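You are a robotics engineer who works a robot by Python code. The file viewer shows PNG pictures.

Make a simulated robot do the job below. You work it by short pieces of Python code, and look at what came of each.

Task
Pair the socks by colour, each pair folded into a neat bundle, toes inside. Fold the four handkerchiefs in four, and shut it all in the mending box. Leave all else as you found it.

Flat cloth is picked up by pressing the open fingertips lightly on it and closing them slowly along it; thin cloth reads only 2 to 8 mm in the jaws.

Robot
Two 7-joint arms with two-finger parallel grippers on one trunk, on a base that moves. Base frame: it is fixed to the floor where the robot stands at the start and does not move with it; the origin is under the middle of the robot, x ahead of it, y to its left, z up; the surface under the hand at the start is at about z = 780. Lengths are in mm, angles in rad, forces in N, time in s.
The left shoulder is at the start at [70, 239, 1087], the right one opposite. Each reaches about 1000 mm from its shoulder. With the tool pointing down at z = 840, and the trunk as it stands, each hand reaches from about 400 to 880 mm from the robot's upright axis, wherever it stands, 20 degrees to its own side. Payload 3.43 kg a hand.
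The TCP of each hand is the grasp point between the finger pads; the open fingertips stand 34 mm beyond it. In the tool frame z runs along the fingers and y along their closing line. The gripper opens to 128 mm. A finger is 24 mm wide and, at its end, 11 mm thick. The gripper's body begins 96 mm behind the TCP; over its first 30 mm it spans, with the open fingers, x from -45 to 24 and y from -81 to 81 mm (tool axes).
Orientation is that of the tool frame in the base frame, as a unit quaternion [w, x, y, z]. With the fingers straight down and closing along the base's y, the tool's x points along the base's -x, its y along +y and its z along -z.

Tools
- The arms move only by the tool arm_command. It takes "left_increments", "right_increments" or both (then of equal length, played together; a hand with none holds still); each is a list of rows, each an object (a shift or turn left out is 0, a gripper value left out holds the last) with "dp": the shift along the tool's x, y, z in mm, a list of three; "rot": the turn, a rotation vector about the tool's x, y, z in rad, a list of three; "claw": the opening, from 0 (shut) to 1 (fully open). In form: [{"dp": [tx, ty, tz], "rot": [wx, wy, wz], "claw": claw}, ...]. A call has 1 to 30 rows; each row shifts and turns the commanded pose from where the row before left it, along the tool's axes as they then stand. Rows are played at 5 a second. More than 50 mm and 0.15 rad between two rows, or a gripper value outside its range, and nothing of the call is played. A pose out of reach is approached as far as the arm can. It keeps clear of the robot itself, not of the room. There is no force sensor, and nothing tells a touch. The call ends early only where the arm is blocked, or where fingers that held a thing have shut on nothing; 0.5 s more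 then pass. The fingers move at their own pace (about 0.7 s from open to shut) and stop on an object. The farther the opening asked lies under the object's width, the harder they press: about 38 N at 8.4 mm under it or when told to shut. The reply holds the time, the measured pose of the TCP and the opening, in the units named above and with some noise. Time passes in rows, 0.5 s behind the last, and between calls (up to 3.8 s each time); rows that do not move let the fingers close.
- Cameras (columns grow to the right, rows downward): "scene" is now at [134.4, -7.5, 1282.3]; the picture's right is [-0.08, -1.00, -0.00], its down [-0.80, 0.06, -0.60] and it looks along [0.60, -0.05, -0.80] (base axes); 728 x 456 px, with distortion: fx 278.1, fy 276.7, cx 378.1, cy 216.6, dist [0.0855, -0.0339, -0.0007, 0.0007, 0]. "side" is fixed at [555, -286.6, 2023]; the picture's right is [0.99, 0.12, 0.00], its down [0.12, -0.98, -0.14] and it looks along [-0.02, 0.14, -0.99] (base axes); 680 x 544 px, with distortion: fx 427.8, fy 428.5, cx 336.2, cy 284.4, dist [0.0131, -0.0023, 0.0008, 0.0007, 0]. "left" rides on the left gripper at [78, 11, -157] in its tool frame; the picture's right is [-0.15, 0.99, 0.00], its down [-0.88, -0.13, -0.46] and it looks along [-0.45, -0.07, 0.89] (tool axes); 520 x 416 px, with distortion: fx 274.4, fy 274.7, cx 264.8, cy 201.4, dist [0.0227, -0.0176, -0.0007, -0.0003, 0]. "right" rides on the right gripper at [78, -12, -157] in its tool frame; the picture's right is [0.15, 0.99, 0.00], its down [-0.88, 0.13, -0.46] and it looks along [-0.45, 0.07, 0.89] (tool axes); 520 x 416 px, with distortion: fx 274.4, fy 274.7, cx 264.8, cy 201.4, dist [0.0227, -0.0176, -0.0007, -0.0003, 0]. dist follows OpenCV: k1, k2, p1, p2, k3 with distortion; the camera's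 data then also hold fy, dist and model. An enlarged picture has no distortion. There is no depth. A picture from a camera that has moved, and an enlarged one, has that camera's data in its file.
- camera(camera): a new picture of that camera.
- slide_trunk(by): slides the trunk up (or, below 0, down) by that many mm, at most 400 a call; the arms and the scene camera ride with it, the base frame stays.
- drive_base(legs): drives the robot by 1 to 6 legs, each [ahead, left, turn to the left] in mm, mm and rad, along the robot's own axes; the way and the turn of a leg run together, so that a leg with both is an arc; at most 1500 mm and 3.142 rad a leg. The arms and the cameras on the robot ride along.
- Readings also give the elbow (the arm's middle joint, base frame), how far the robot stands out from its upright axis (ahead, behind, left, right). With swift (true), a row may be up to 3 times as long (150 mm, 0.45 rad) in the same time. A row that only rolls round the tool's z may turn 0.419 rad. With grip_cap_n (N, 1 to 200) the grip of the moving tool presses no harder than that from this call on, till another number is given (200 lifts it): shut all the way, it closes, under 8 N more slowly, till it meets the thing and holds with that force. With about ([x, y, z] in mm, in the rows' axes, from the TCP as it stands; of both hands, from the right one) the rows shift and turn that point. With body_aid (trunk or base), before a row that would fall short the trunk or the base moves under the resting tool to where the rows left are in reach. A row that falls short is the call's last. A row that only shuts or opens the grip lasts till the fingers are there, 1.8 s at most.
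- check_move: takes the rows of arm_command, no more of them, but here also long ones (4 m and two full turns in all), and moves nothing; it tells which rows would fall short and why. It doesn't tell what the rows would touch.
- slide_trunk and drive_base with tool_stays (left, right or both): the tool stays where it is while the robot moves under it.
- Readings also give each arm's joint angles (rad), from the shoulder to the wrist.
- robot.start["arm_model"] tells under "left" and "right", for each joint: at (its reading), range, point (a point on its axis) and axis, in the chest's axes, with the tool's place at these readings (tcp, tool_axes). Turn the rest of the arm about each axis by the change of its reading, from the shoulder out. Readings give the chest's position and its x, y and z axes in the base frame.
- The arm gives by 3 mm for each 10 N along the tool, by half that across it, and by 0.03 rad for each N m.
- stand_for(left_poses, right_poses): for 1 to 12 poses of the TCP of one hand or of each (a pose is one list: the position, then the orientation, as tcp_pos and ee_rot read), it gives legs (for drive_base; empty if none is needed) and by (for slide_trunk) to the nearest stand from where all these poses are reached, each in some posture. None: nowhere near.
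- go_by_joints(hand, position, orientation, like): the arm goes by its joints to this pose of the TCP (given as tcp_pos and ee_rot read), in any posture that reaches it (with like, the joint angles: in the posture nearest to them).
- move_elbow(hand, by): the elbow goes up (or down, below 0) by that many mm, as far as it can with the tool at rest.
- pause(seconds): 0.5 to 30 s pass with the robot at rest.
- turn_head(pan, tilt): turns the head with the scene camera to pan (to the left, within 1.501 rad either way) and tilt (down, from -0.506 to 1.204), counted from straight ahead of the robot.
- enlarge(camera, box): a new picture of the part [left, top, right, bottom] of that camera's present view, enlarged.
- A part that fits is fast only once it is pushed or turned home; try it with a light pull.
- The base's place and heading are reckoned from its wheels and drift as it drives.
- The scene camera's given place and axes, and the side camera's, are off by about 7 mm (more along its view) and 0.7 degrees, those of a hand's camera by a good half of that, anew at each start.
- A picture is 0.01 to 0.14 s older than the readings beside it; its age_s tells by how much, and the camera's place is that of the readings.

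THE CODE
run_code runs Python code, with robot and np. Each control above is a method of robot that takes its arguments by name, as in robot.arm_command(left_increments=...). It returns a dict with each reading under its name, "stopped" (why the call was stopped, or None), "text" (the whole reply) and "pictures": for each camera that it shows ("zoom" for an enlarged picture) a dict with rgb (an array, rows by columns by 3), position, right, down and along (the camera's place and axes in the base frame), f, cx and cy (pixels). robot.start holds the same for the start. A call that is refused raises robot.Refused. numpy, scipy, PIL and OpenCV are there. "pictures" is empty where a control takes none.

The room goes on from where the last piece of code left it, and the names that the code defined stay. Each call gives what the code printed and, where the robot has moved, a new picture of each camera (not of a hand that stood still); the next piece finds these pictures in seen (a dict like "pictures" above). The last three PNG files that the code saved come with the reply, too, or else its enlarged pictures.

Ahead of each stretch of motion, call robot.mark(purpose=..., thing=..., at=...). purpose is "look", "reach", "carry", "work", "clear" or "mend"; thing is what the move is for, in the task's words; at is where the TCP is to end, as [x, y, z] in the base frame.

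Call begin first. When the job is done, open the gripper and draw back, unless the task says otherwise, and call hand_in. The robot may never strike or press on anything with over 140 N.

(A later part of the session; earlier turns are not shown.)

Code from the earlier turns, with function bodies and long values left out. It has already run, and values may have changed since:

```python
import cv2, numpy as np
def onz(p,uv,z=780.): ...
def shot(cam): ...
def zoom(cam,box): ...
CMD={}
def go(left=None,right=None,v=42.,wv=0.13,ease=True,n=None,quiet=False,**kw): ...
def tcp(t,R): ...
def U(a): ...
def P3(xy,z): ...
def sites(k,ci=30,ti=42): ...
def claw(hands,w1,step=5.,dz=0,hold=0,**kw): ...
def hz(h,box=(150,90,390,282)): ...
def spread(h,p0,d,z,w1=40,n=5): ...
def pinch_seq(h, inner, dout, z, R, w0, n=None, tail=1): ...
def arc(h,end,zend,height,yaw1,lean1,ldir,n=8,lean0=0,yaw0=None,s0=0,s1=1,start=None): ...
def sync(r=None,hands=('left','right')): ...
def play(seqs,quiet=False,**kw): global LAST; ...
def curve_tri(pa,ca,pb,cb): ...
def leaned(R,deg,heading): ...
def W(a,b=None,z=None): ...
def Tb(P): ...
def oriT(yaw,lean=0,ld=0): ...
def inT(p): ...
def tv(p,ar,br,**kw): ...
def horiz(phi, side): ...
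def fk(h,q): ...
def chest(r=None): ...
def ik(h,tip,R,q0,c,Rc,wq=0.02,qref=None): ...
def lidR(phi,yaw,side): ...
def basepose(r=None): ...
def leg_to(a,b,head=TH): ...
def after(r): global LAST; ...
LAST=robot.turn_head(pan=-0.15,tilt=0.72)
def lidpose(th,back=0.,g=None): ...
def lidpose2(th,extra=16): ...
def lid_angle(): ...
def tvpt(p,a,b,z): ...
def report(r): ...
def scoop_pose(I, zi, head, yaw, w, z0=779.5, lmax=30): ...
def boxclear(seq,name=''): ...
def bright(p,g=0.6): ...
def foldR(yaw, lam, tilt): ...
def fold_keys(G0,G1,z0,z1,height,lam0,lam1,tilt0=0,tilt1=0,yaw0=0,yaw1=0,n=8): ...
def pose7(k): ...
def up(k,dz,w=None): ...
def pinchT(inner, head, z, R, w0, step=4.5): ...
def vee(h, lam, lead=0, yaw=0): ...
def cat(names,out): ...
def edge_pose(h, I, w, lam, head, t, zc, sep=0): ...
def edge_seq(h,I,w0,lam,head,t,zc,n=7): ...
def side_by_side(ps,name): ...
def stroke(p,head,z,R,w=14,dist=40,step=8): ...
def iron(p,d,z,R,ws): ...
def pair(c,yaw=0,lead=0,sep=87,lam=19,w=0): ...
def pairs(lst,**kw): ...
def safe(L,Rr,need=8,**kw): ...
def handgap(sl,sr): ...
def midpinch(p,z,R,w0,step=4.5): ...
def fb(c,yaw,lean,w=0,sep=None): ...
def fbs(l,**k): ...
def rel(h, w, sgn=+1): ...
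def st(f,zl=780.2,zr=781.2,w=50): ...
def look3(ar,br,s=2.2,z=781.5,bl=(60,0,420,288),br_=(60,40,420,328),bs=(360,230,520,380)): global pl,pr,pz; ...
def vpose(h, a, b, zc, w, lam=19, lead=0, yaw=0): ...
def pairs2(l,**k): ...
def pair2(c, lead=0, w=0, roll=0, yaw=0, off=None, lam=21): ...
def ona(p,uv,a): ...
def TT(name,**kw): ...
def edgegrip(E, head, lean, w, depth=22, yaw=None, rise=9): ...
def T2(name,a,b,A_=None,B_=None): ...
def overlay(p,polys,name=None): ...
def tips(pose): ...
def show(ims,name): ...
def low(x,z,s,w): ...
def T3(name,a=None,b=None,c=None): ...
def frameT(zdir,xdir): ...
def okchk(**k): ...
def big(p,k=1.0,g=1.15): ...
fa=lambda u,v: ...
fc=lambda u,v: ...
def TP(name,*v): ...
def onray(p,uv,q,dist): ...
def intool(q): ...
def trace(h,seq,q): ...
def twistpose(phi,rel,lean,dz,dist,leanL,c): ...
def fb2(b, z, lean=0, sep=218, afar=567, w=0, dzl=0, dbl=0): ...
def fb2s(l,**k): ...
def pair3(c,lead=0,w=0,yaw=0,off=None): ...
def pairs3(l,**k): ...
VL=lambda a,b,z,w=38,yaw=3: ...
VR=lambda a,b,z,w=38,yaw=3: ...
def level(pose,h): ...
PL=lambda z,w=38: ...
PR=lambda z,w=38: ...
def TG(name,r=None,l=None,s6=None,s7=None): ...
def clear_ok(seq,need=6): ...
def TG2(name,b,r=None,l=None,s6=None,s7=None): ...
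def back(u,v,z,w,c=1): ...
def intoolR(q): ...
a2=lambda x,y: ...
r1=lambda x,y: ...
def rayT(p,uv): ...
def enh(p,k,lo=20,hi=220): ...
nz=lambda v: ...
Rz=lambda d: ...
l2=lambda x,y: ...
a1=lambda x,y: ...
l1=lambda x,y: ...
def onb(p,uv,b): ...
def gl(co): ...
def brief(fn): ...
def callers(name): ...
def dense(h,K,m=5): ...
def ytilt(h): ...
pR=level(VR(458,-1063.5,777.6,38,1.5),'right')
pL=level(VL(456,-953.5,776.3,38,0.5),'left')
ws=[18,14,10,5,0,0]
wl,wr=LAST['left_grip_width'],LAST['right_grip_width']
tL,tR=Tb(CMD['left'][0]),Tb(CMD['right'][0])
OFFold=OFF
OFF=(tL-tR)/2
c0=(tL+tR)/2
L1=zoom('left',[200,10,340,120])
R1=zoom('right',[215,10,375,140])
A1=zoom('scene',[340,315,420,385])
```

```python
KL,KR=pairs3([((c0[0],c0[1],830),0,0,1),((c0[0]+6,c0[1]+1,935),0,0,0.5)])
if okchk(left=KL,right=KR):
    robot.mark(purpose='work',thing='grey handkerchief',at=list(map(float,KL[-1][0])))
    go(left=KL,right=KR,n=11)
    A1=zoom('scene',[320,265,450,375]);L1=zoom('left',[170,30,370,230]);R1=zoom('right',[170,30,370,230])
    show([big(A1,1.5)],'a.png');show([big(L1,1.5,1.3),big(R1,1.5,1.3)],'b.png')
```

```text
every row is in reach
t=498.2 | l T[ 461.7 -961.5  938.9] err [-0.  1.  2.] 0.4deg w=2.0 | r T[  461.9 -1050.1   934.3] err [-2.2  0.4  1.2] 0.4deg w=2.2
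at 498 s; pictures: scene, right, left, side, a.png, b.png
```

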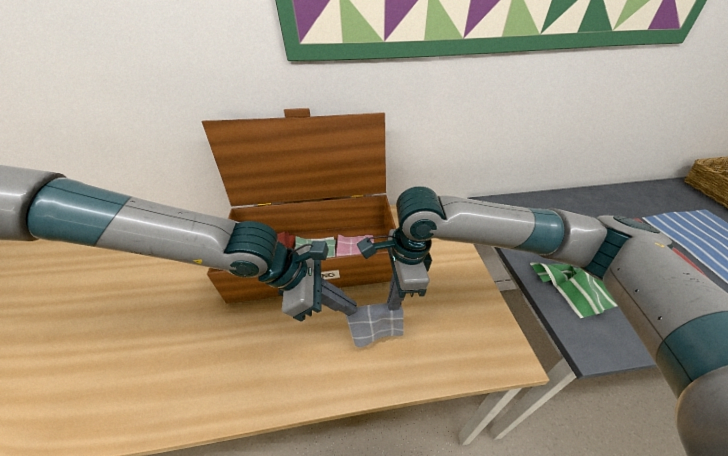

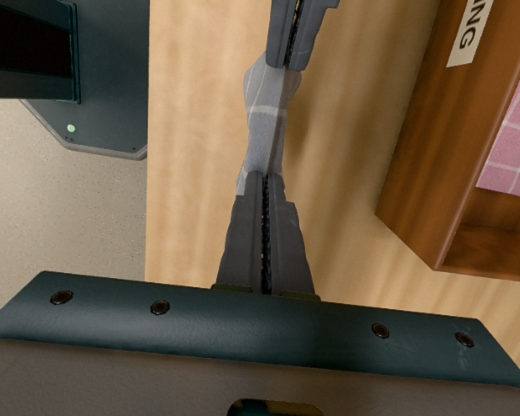

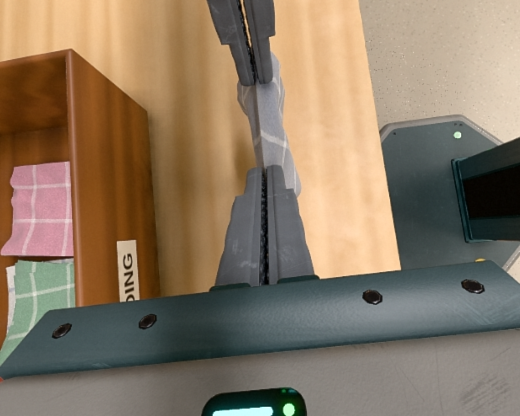

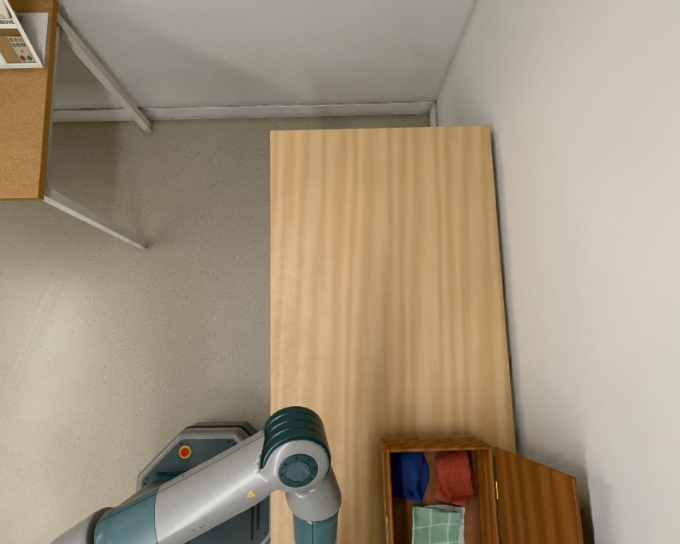

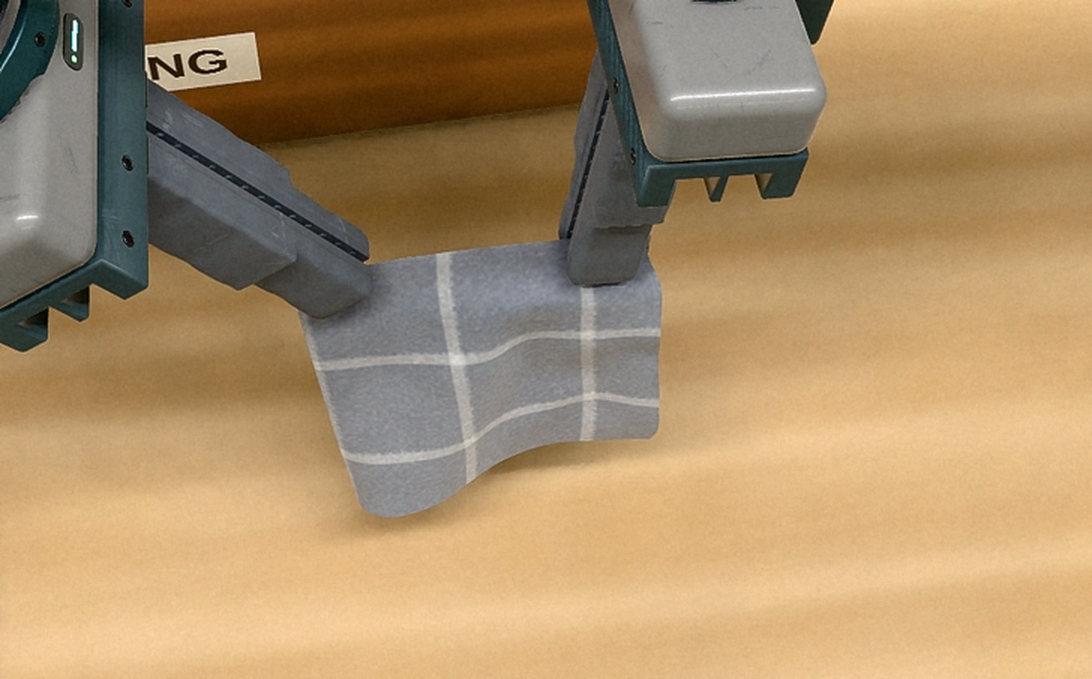

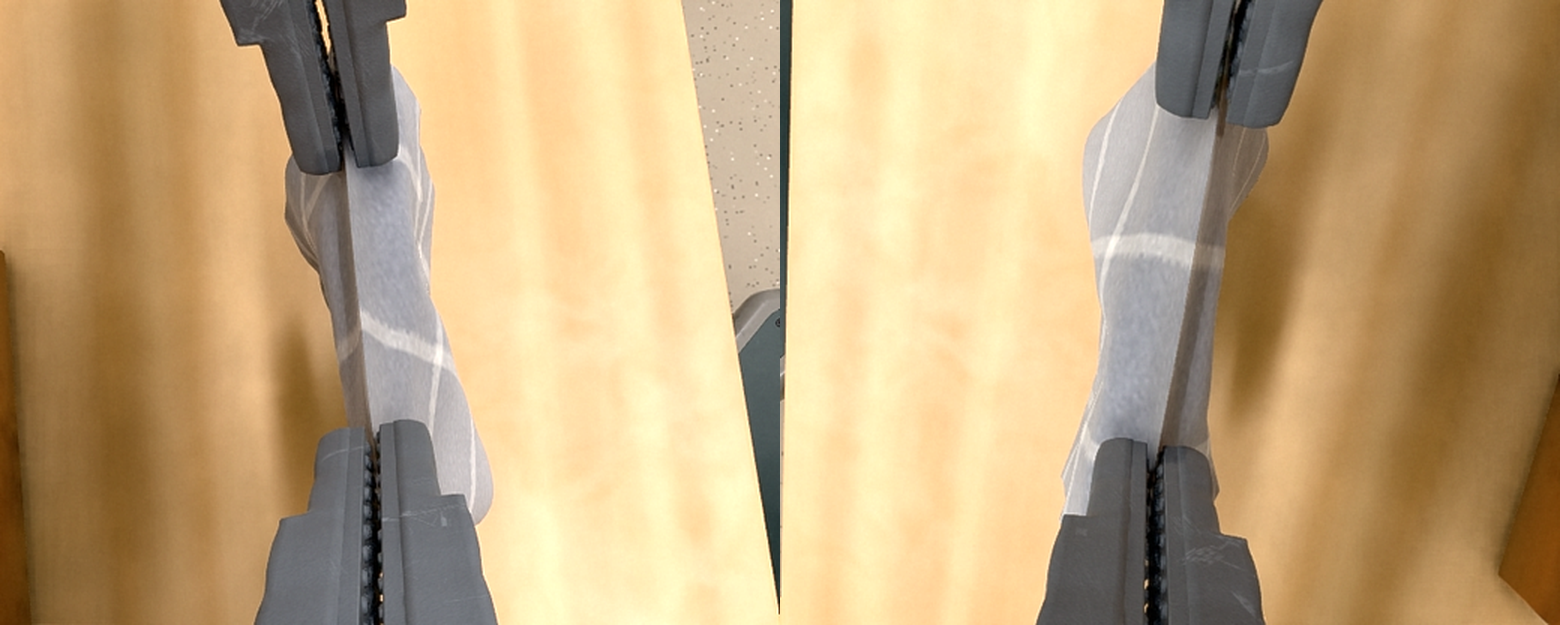

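```python
Rc=shot('right');Lc=shot('left');S=shot('scene')
CAR=[((478,-1003,992),1,0,0.5),((550,-995,1055),4,0,0),((670,-988,1062),9,0,0),((785,-985,1037),14,0,-0.5),((838,-985,975),17,0,-1),((846,-985,926),18,0,-1)]
KL,KR=pairs3(CAR)
ok=okchk(left=KL,right=KR);cl=clear_ok(dense('left',KL));cr=clear_ok(dense('right',KR));handgap(dense('left',KL),dense('right',KR))
LAY=[((846,-985,912),18,0,-1),((820,-985,905),13,0,-1),((787,-985,892),8,0,-1),((755,-985,867),4,0,-1),((733,-985,834),0,0,-1),((723,-985,805),-3,0,-1)]
kl,kr=pairs3(LAY);clear_ok(kl);clear_ok(kr)
REL=[((712,-985,805),-7,22,-1),((696,-985,807),-13,22,-1),((695,-985,842),-11,22,-1)]
kl,kr=pairs3(REL);clear_ok(kl);clear_ok(kr)
brief(boxclear)
```

```text
every row is in reach
clearance to box 14, body over table 213
clearance to box 16, body over table 239
hand gap 29
clearance to box 13, body over table 109
clearance to box 9, body over table 145
clearance to box 10, body over table 103
clearance to box 8, body over table 130
boxclear ('seq', 'name', 'worst', 'wt', 't', 'R', 'w', 'x', 'sg', 'z', 'fing', 'P', 'a', 'b', 'din', 'dout', 'dh', 'd', 'lid', 'm') [('CONST', '1000000000.0'), ('STORE_', 'worst'), ('CONST', '1000000000.0'), ('STORE_', 'wt'), ('FAST', 'seq'), ('FOR_IT', 'to L12'), ('STORE_', 't, R'), ('STORE_', 'w'), ('FAST', 'w'), ('POP_JU', 'to L2'), ('CONST', '0'), ('STORE_', 'w'), ('GLOBAL', 'np'), ('ATTR', 'array + NULL|self'), ('CONST', '(-12, 12)'), ('FAST_A', 'x'), ('FAST_A', 'sg'), ('FAST_A', 'z'), ('FOR_IT', 'to L10'), ('STORE_', 'x'), ('CONST', '(-1, 1)'), ('FOR_IT', 'to L9'), ('STORE_', 'sg'), ('GLOBAL', 'np'), ('ATTR', 'linspace + NULL|self'), ('CONST', '0'), ('CONST', '-130'), ('CONST', '8'), ('FOR_IT', 'to L8'), ('STORE_', 'z, x'), ('FAST_F', 'sg, w'), ('CONST', '2'), ('OP', '/'), ('FAST', 'z'),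 ('CONST', '-40'), ('COMPAR', 'bool(>)'), ('POP_JU', 'to L6'), ('CONST', '11'), ('JUMP_F', 'to L7'), ('CONST', '20'), ('OP', '+'), ('OP', '*'), ('FAST', 'z'), ('JUMP_B', 'to L5'), ('JUMP_B', 'to L4'), ('JUMP_B', 'to L3'), ('STORE_', 'z'), ('STORE_', 'sg'), ('STORE_', 'x'), ('STORE_', 'fing'), ('GLOBAL', 'Tb + NULL'), ('GLOBAL', 'np'), ('ATTR', 'array + NULL|self'), ('FAST', 't'), ('GLOBAL', 'np'), ('ATTR', 'vstack + NULL|self'), ('GLOBAL', 'BODY'), ('FAST', 'fing'), ('FAST', 'R'), ('ATTR', 'T'), ('OP', '@'), ('OP', '+'), ('STORE_', 'P, P'), ('ATTR', 'T'), ('STORE_', 'a, b'), ('STORE_', 'z'), ('GLOBAL', 'np'), ('ATTR', 'minimum'), ('ATTR', 'reduce + NULL|self'), ('FAST', 'a'), ('CONST', '630'), ('OP', '-'), ('CONST', '872'), ('FAST', 'a'), ('OP', '-'), ('FAST', 'b'), ('CONST', '1099'), ('OP', '+'), ('CONST', '-618'), ('FAST', 'b'), ('OP', '-'), ('STORE_', 'din'), ('GLOBAL', 'np'), ('ATTR', 'hypot + NULL|self'), ('GLOBAL', 'np'), ('ATTR', 'maximum'), ('ATTR', 'reduce + NULL|self'), ('CONST', '623'), ('FAST', 'a'), ('OP', '-'), ('FAST', 'a'), ('CONST', '879'), ('OP', '-'), ('CONST', '0'), ('FAST', 'a'), ('OP', '*'), ('GLOBAL', 'np'), ('ATTR', 'maximum'), ('ATTR', 'reduce + NULL|self'), ('CONST', '-1106'), ('FAST', 'b'), ('OP', '-'), ('FAST', 'b'), ('CONST', '611'), ('OP', '+'), ('CONST', '0'), ('FAST', 'a'), ('OP', '*'), ('STORE_', 'dout'), ('GLOBAL', 'np'), ('ATTR', 'maximum + NULL|self'), ('GLOBAL', 'np'), ('ATTR', 'maximum + NULL|self'), ('FAST_F', 'din, dout'), ('CONST', '0'), ('STORE_', 'dh'), ('GLOBAL', 'np'), ('ATTR', 'hypot + NULL|self'), ('FAST', 'dh'), ('GLOBAL', 'np'), ('ATTR', 'maximum + NULL|self'), ('FAST', 'z'), ('CONST', '921'), ('OP', '-'), ('CONST', '0'), ('STORE_', 'd'), ('GLOBAL', 'min + NULL'), ('FAST', 'worst'), ('FAST', 'd'), ('ATTR', 'min + NULL|self'),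 ('STORE_', 'worst'), ('CONST', '885'), ('FAST', 'z'), ('CONST', '921'), ('OP', '-'), ('GLOBAL', 'np'), ('ATTR', 'tan + NULL|self'), ('GLOBAL', 'np'), ('ATTR', 'radians + NULL|self'), ('CONST', '15')]
at 499 s; pictures: scene, side
```

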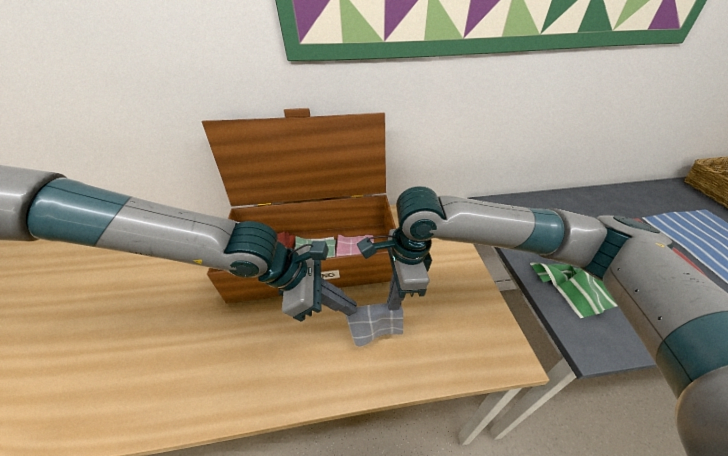

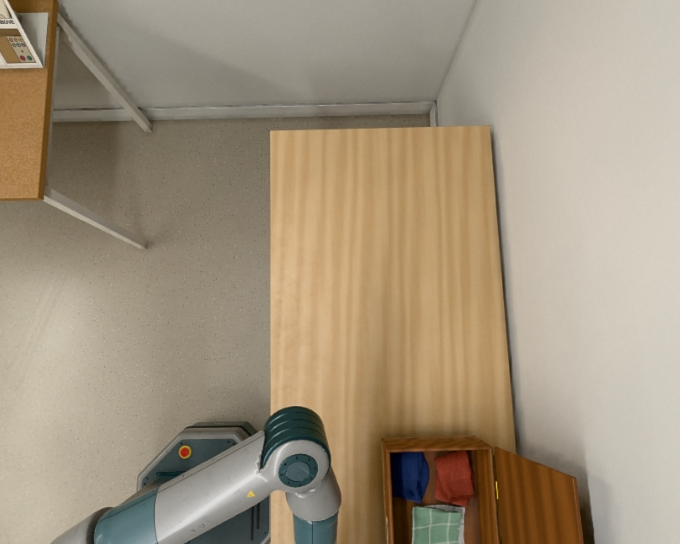

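```python
if ok and cl and cr:
    robot.mark(purpose='carry',thing='grey handkerchief',at=list(map(float,KL[-1][0])))
    go(left=KL,right=KR,n=22)
    print(LAST['left_joint angles'],LAST['right_joint angles'],LAST['chest position'])
    L1=zoom('left',[170,0,470,240]);R1=zoom('right',[60,20,360,260]);A1=zoom('scene',[300,180,420,270])
    show([big(A1,1.5)],'a.png');show([big(L1,1.7,1.3),big(R1,1.7,1.3)],'b.png')
```

```text
t=504.5 | l T[ 846.4 -939.2  932.1] err [0.4 1.8 4.2] 0.3deg w=2.0 | r T[  844.6 -1026.9   924.4] err [-1.4  2.2  0.3] 0.3deg w=2.2 
[1.421, 0.248, -1.705, 0.787, -1.089, 0.831, -1.354] [1.299, 0.161, -1.251, 0.855, 1.098, -1.267, 2.215] [130.4, -943.7, 1293.1]
at 505 s; pictures: scene, right, left, side, a.png, b.png
```

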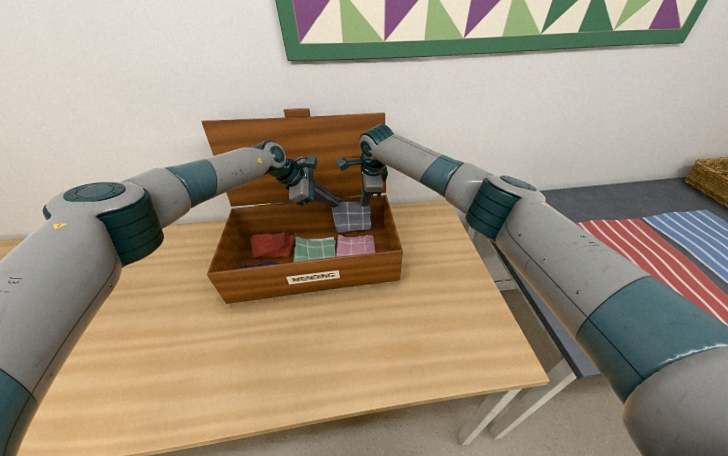

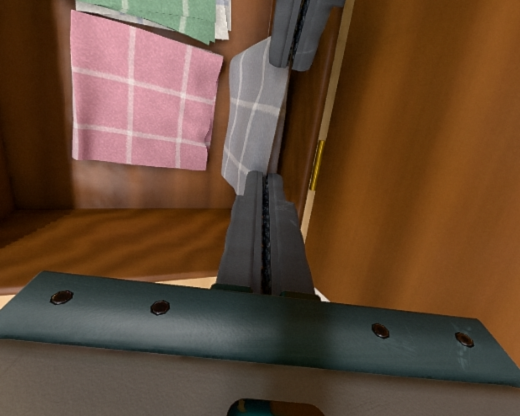

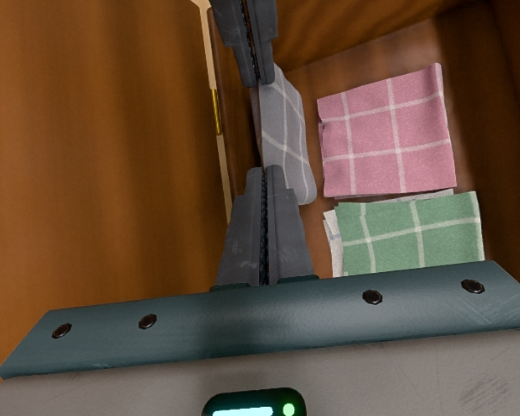

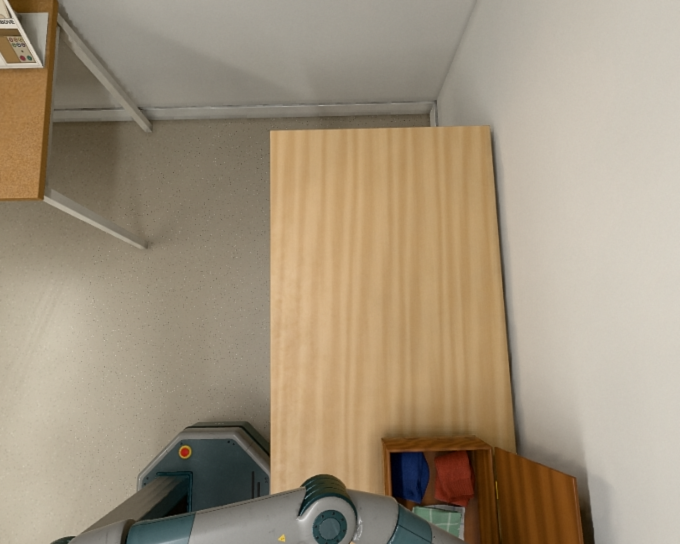

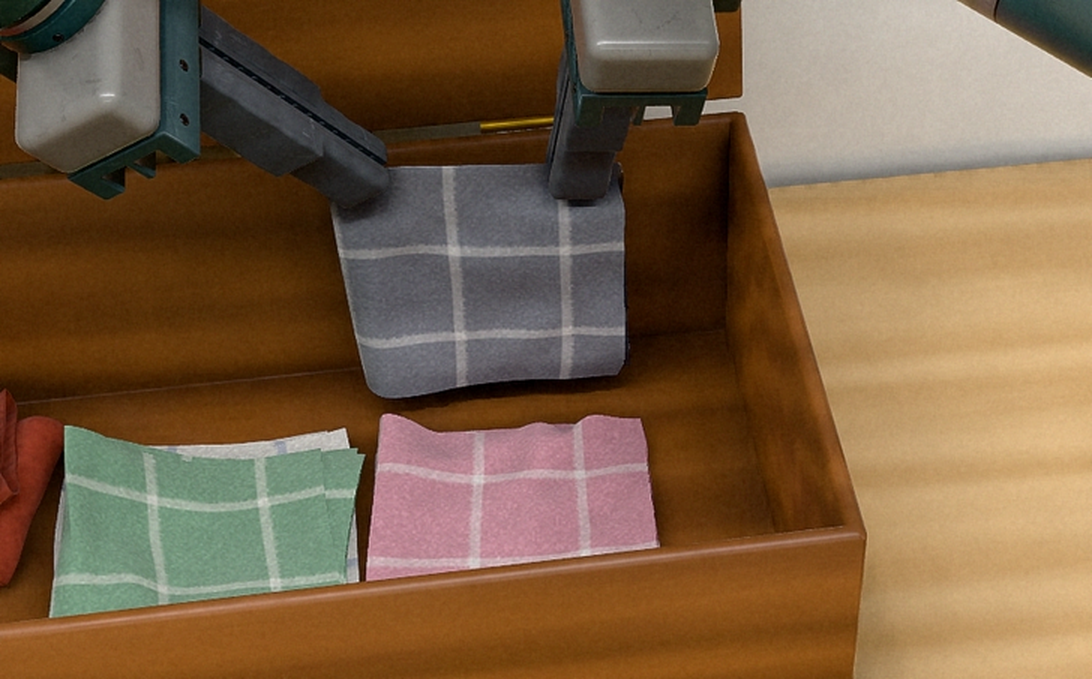

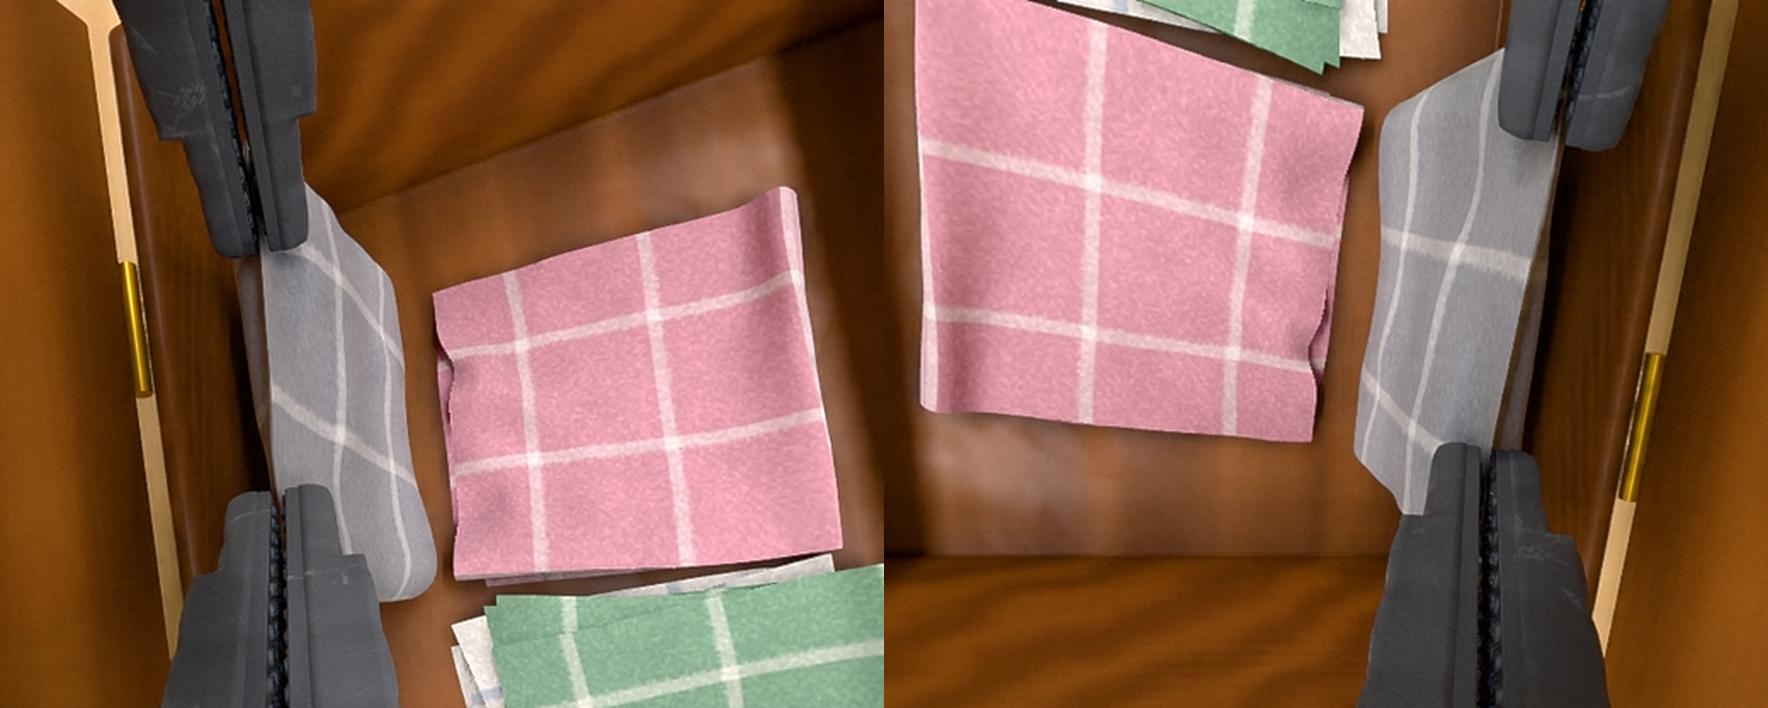

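```python
lq=lambda x,y:(x/1.7,y/1.7); rq=lambda x,y:((x-884)/1.7,y/1.7); aq=lambda x,y:(x/1.5,y/1.5)
_=TP('pink far-left',(L1,lq(455,578)),(R1,rq(1362,105)))
_=TP('pink far-right',(L1,lq(433,292)),(R1,rq(1312,441)))
_=TP('pink near-right',(L1,lq(797,190)),(R1,rq(922,405)))
_=TP('pink x',(L1,lq(535,458)),(R1,rq(1247,221)))
_=TP('pink x2',(L1,lq(654,317)),(R1,rq(1088,332)))
_=TP('pink bump',(L1,lq(452,358)),(R1,rq(1313,365)))
_=TP('grey hem stripe1',(L1,lq(414,480)),(R1,rq(1381,235)),(A1,aq(462,387)))
_=TP('grey hem stripe2',(L1,lq(403,362)),(R1,rq(1362,378)),(A1,aq(567,378)))
_=TP('grey hem fold',(L1,lq(432,590)),(R1,rq(1388,112)),(A1,aq(383,397)))
_=TP('grey x',(L1,lq(394,468)),(R1,rq(1407,240)),(A1,aq(460,335)))
```

```text
pink far-left [ 825.  -931.8  823.2] [0.5, 0.5]
pink far-right [  817.4 -1043.7   812.9] [0.8, 0.8]
pink near-right [  697.  -1037.4   817. ] [0.8, 0.8]
pink x [ 791.6 -970.8  813.4] [1.0, 1.0]
pink x2 [  743.7 -1011.8   808.8] [0.4, 0.4]
pink bump [  815.1 -1015.5   814.6] [1.5, 1.5]
grey hem stripe1 [ 836.2 -970.9  812.2] [2.2, 1.9, 1.0]
grey hem stripe2 [  833.5 -1019.4   812.8] [1.1, 1.2, 0.4]
grey hem fold [ 836.6 -931.6  809.2] [1.4, 0.9, 2.2]
grey x [ 837.1 -970.9  843.6] [1.7, 2.3, 0.8]
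at 505 s; pictures: none, as the robot has not moved
```

```python
_=TP('pink far-left',(L1,lq(455,578)),(R1,rq(1362,105)),(A1,aq(382,415)))
_=TP('pink far-right',(L1,lq(433,292)),(R1,rq(1312,441)),(A1,aq(641,418)))
_=TP('pink x',(L1,lq(535,458)),(R1,rq(1247,221)),(A1,aq(478,478)))
_=TP('pink bump',(L1,lq(452,358)),(R1,rq(1313,365)),(A1,aq(578,421)))
_=TP('pink x3',(L1,lq(521,345)),(R1,rq(1236,353)),(A1,aq(581,473)))
for z_ in (797,805): print(z_,[np.round(Tb(onz(L1,lq(*uv),z_))) for uv in [(455,578),(433,292),(797,190),(842,547)]],[np.round(Tb(onz(R1,rq(*uv),z_))) for uv in [(1362,105),(1312,441),(922,405)]])
```

```text
pink far-left [ 827.4 -932.   807.9] [1.4, 2.1, 0.9]
pink far-right [  820.  -1050.8   794.6] [1.5, 2.4, 1.0]
pink x [ 792.4 -973.   796.2] [1.8, 2.3, 0.6]
pink bump [  817.1 -1020.3   799.8] [1.7, 2.7, 1.6]
pink x3 [  790.4 -1019.2   793.8] [1.6, 2.4, 0.9]
797 [array([ 829., -934.,  797.]), array([  819., -1051.,   797.]), array([  691., -1046.,   797.]), array([ 701., -922.,  797.])] [array([ 830., -929.,  797.]), array([  821., -1048.,   797.]), array([  693., -1042.,   797.])]
805 [array([ 828., -934.,  805.]), array([  818., -1047.,   805.]), array([  693., -1043.,   805.]), array([ 703., -921.,  805.])] [array([ 829., -930.,  805.]), array([  819., -1046.,   805.]), array([  695., -1040.,   805.])]
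at 505 s; pictures: none, as the robot has not moved
```

```python
LAY=[((837,-986,917),17,0,-1),((818,-986,905),13,0,-1),((787,-986,891),8,0,-1),((758,-986,868),4,0,-1)]
KL,KR=pairs3(LAY)
if okchk(left=KL,right=KR) and clear_ok(dense('left',KL)) and clear_ok(dense('right',KR)):
    robot.mark(purpose='carry',thing='grey handkerchief',at=list(map(float,KL[-1][0])))
    go(left=KL,right=KR,n=10)
    L1=zoom('left',[100,0,400,240]);R1=zoom('right',[130,20,430,260]);A1=zoom('scene',[300,200,420,280])
    show([big(A1,1.5)],'a.png');show([big(L1,1.7,1.3),big(R1,1.7,1.3)],'b.png')
```

```text
every row is in reach
clearance to box 15, body over table 172
clearance to box 17, body over table 206
t=507.9 | l T[ 758.3 -940.1  874. ] err [0.3 1.9 4.1] 0.7deg w=2.0 | r T[  756.6 -1027.6   866.6] err [-1.4  2.4  0.5] 0.5deg w=2.2
at 508 s; pictures: scene, right, left, side, a.png, b.png
```

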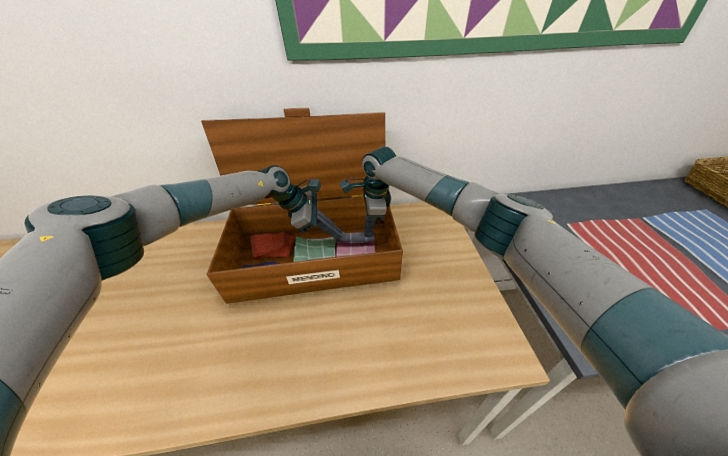

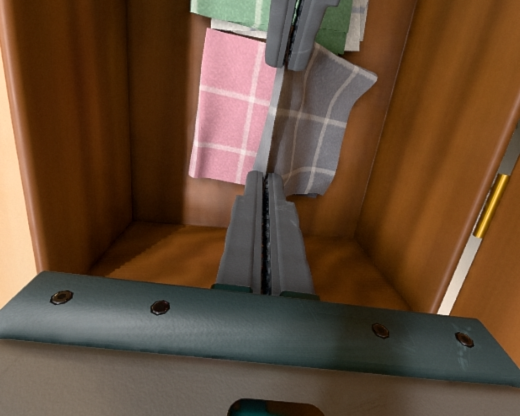

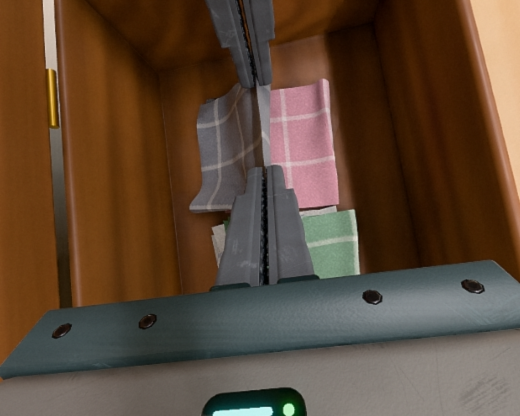

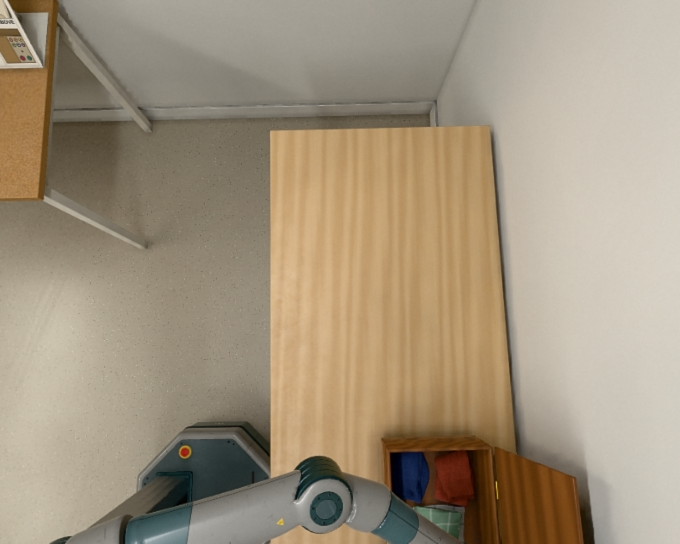

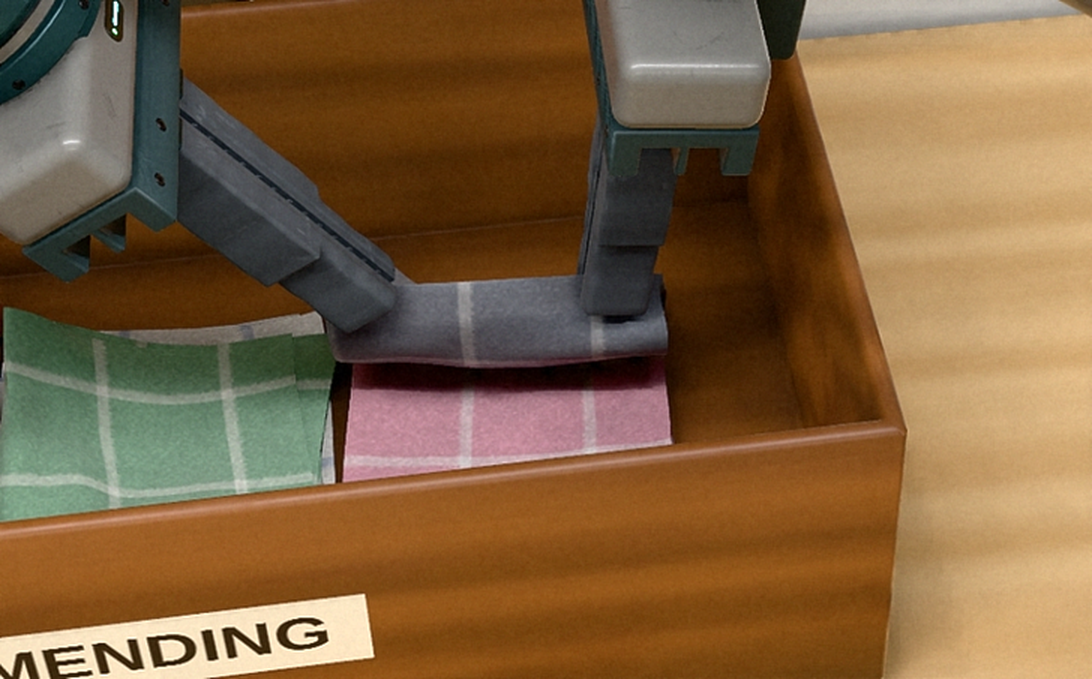

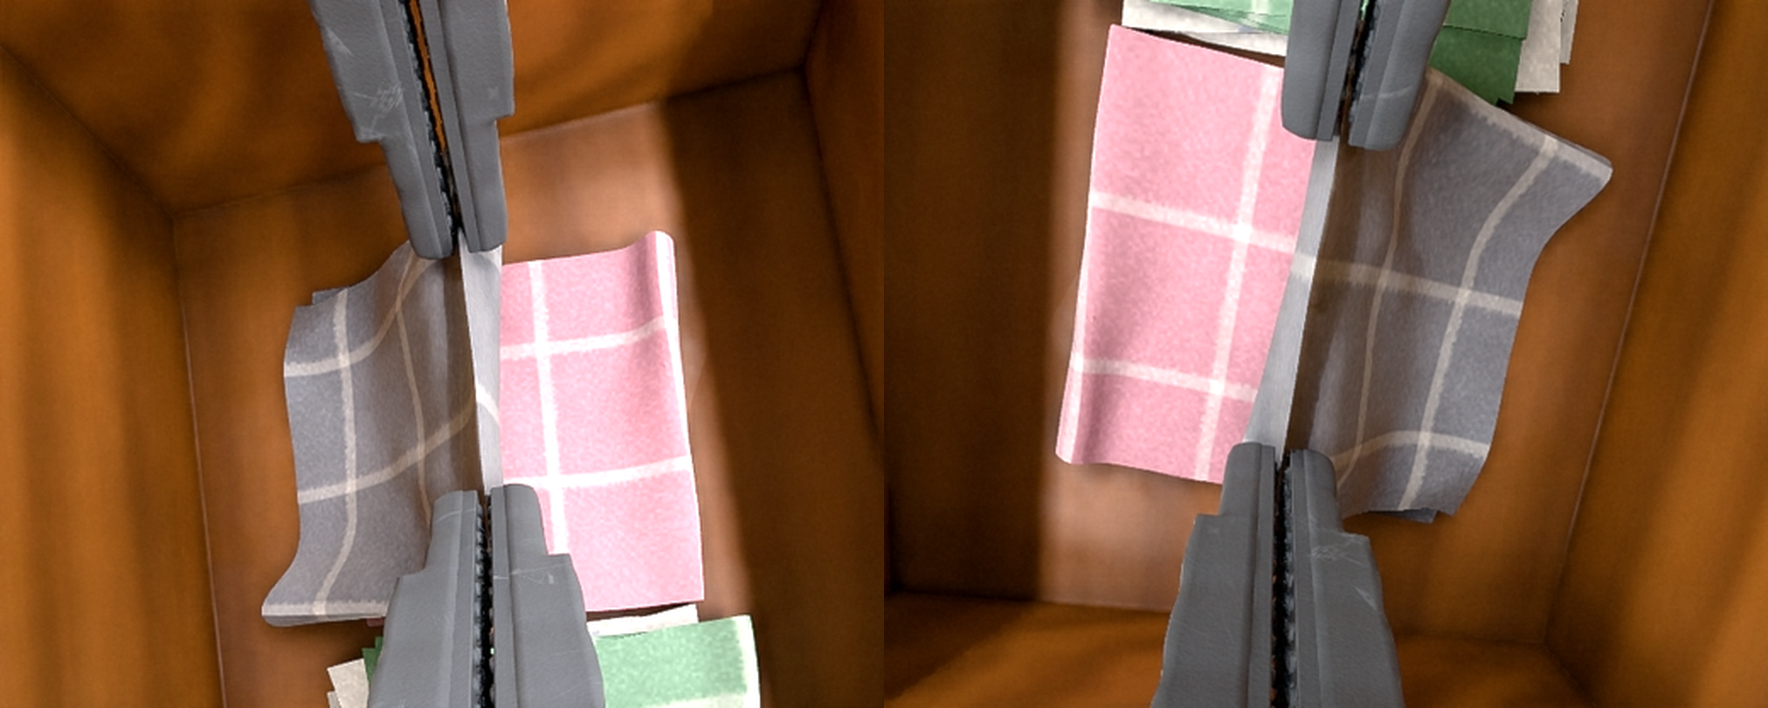

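```python
print([np.round(Tb(onz(L1,lq(*uv),800))) for uv in [(285,372),(298,495),(263,610),(297,308),(314,292)]],[np.round(Tb(onz(R1,rq(*uv),800))) for uv in [(1610,170),(1522,305),(1486,450),(1437,520)]])
LAY=[((735,-986,835),0,0,-1),((723,-986,806),-3,0,-1)]
KL,KR=pairs3(LAY)
if okchk(left=KL,right=KR) and clear_ok(dense('left',KL)) and clear_ok(dense('right',KR)):
    robot.mark(purpose='carry',thing='grey handkerchief',at=list(map(float,KL[-1][0])))
    go(left=KL,right=KR,n=6)
    L1=zoom('left',[60,0,360,240]);R1=zoom('right',[160,20,460,260])
    show([big(L1,1.7,1.3),big(R1,1.7,1.3)],'b.png')
```

```text
[array([  834., -1024.,   800.]), array([ 834., -978.,  800.]), array([ 852., -939.,  800.]), array([  826., -1047.,   800.]), array([  819., -1052.,   800.])] [array([ 853., -933.,  800.]), array([ 835., -975.,  800.]), array([  834., -1024.,   800.]), array([  823., -1050.,   800.])]
every row is in reach
clearance to box 19, body over table 110
clearance to box 9, body over table 146
t=509.7 | l T[ 723.4 -940.1  811.3] err [0.4 1.9 3.5] 0.7deg w=2.0 | r T[  721.4 -1027.7   805.3] err [-1.6  2.4  1.2] 0.4deg w=2.2
at 510 s; pictures: scene, right, left, side, b.png
```

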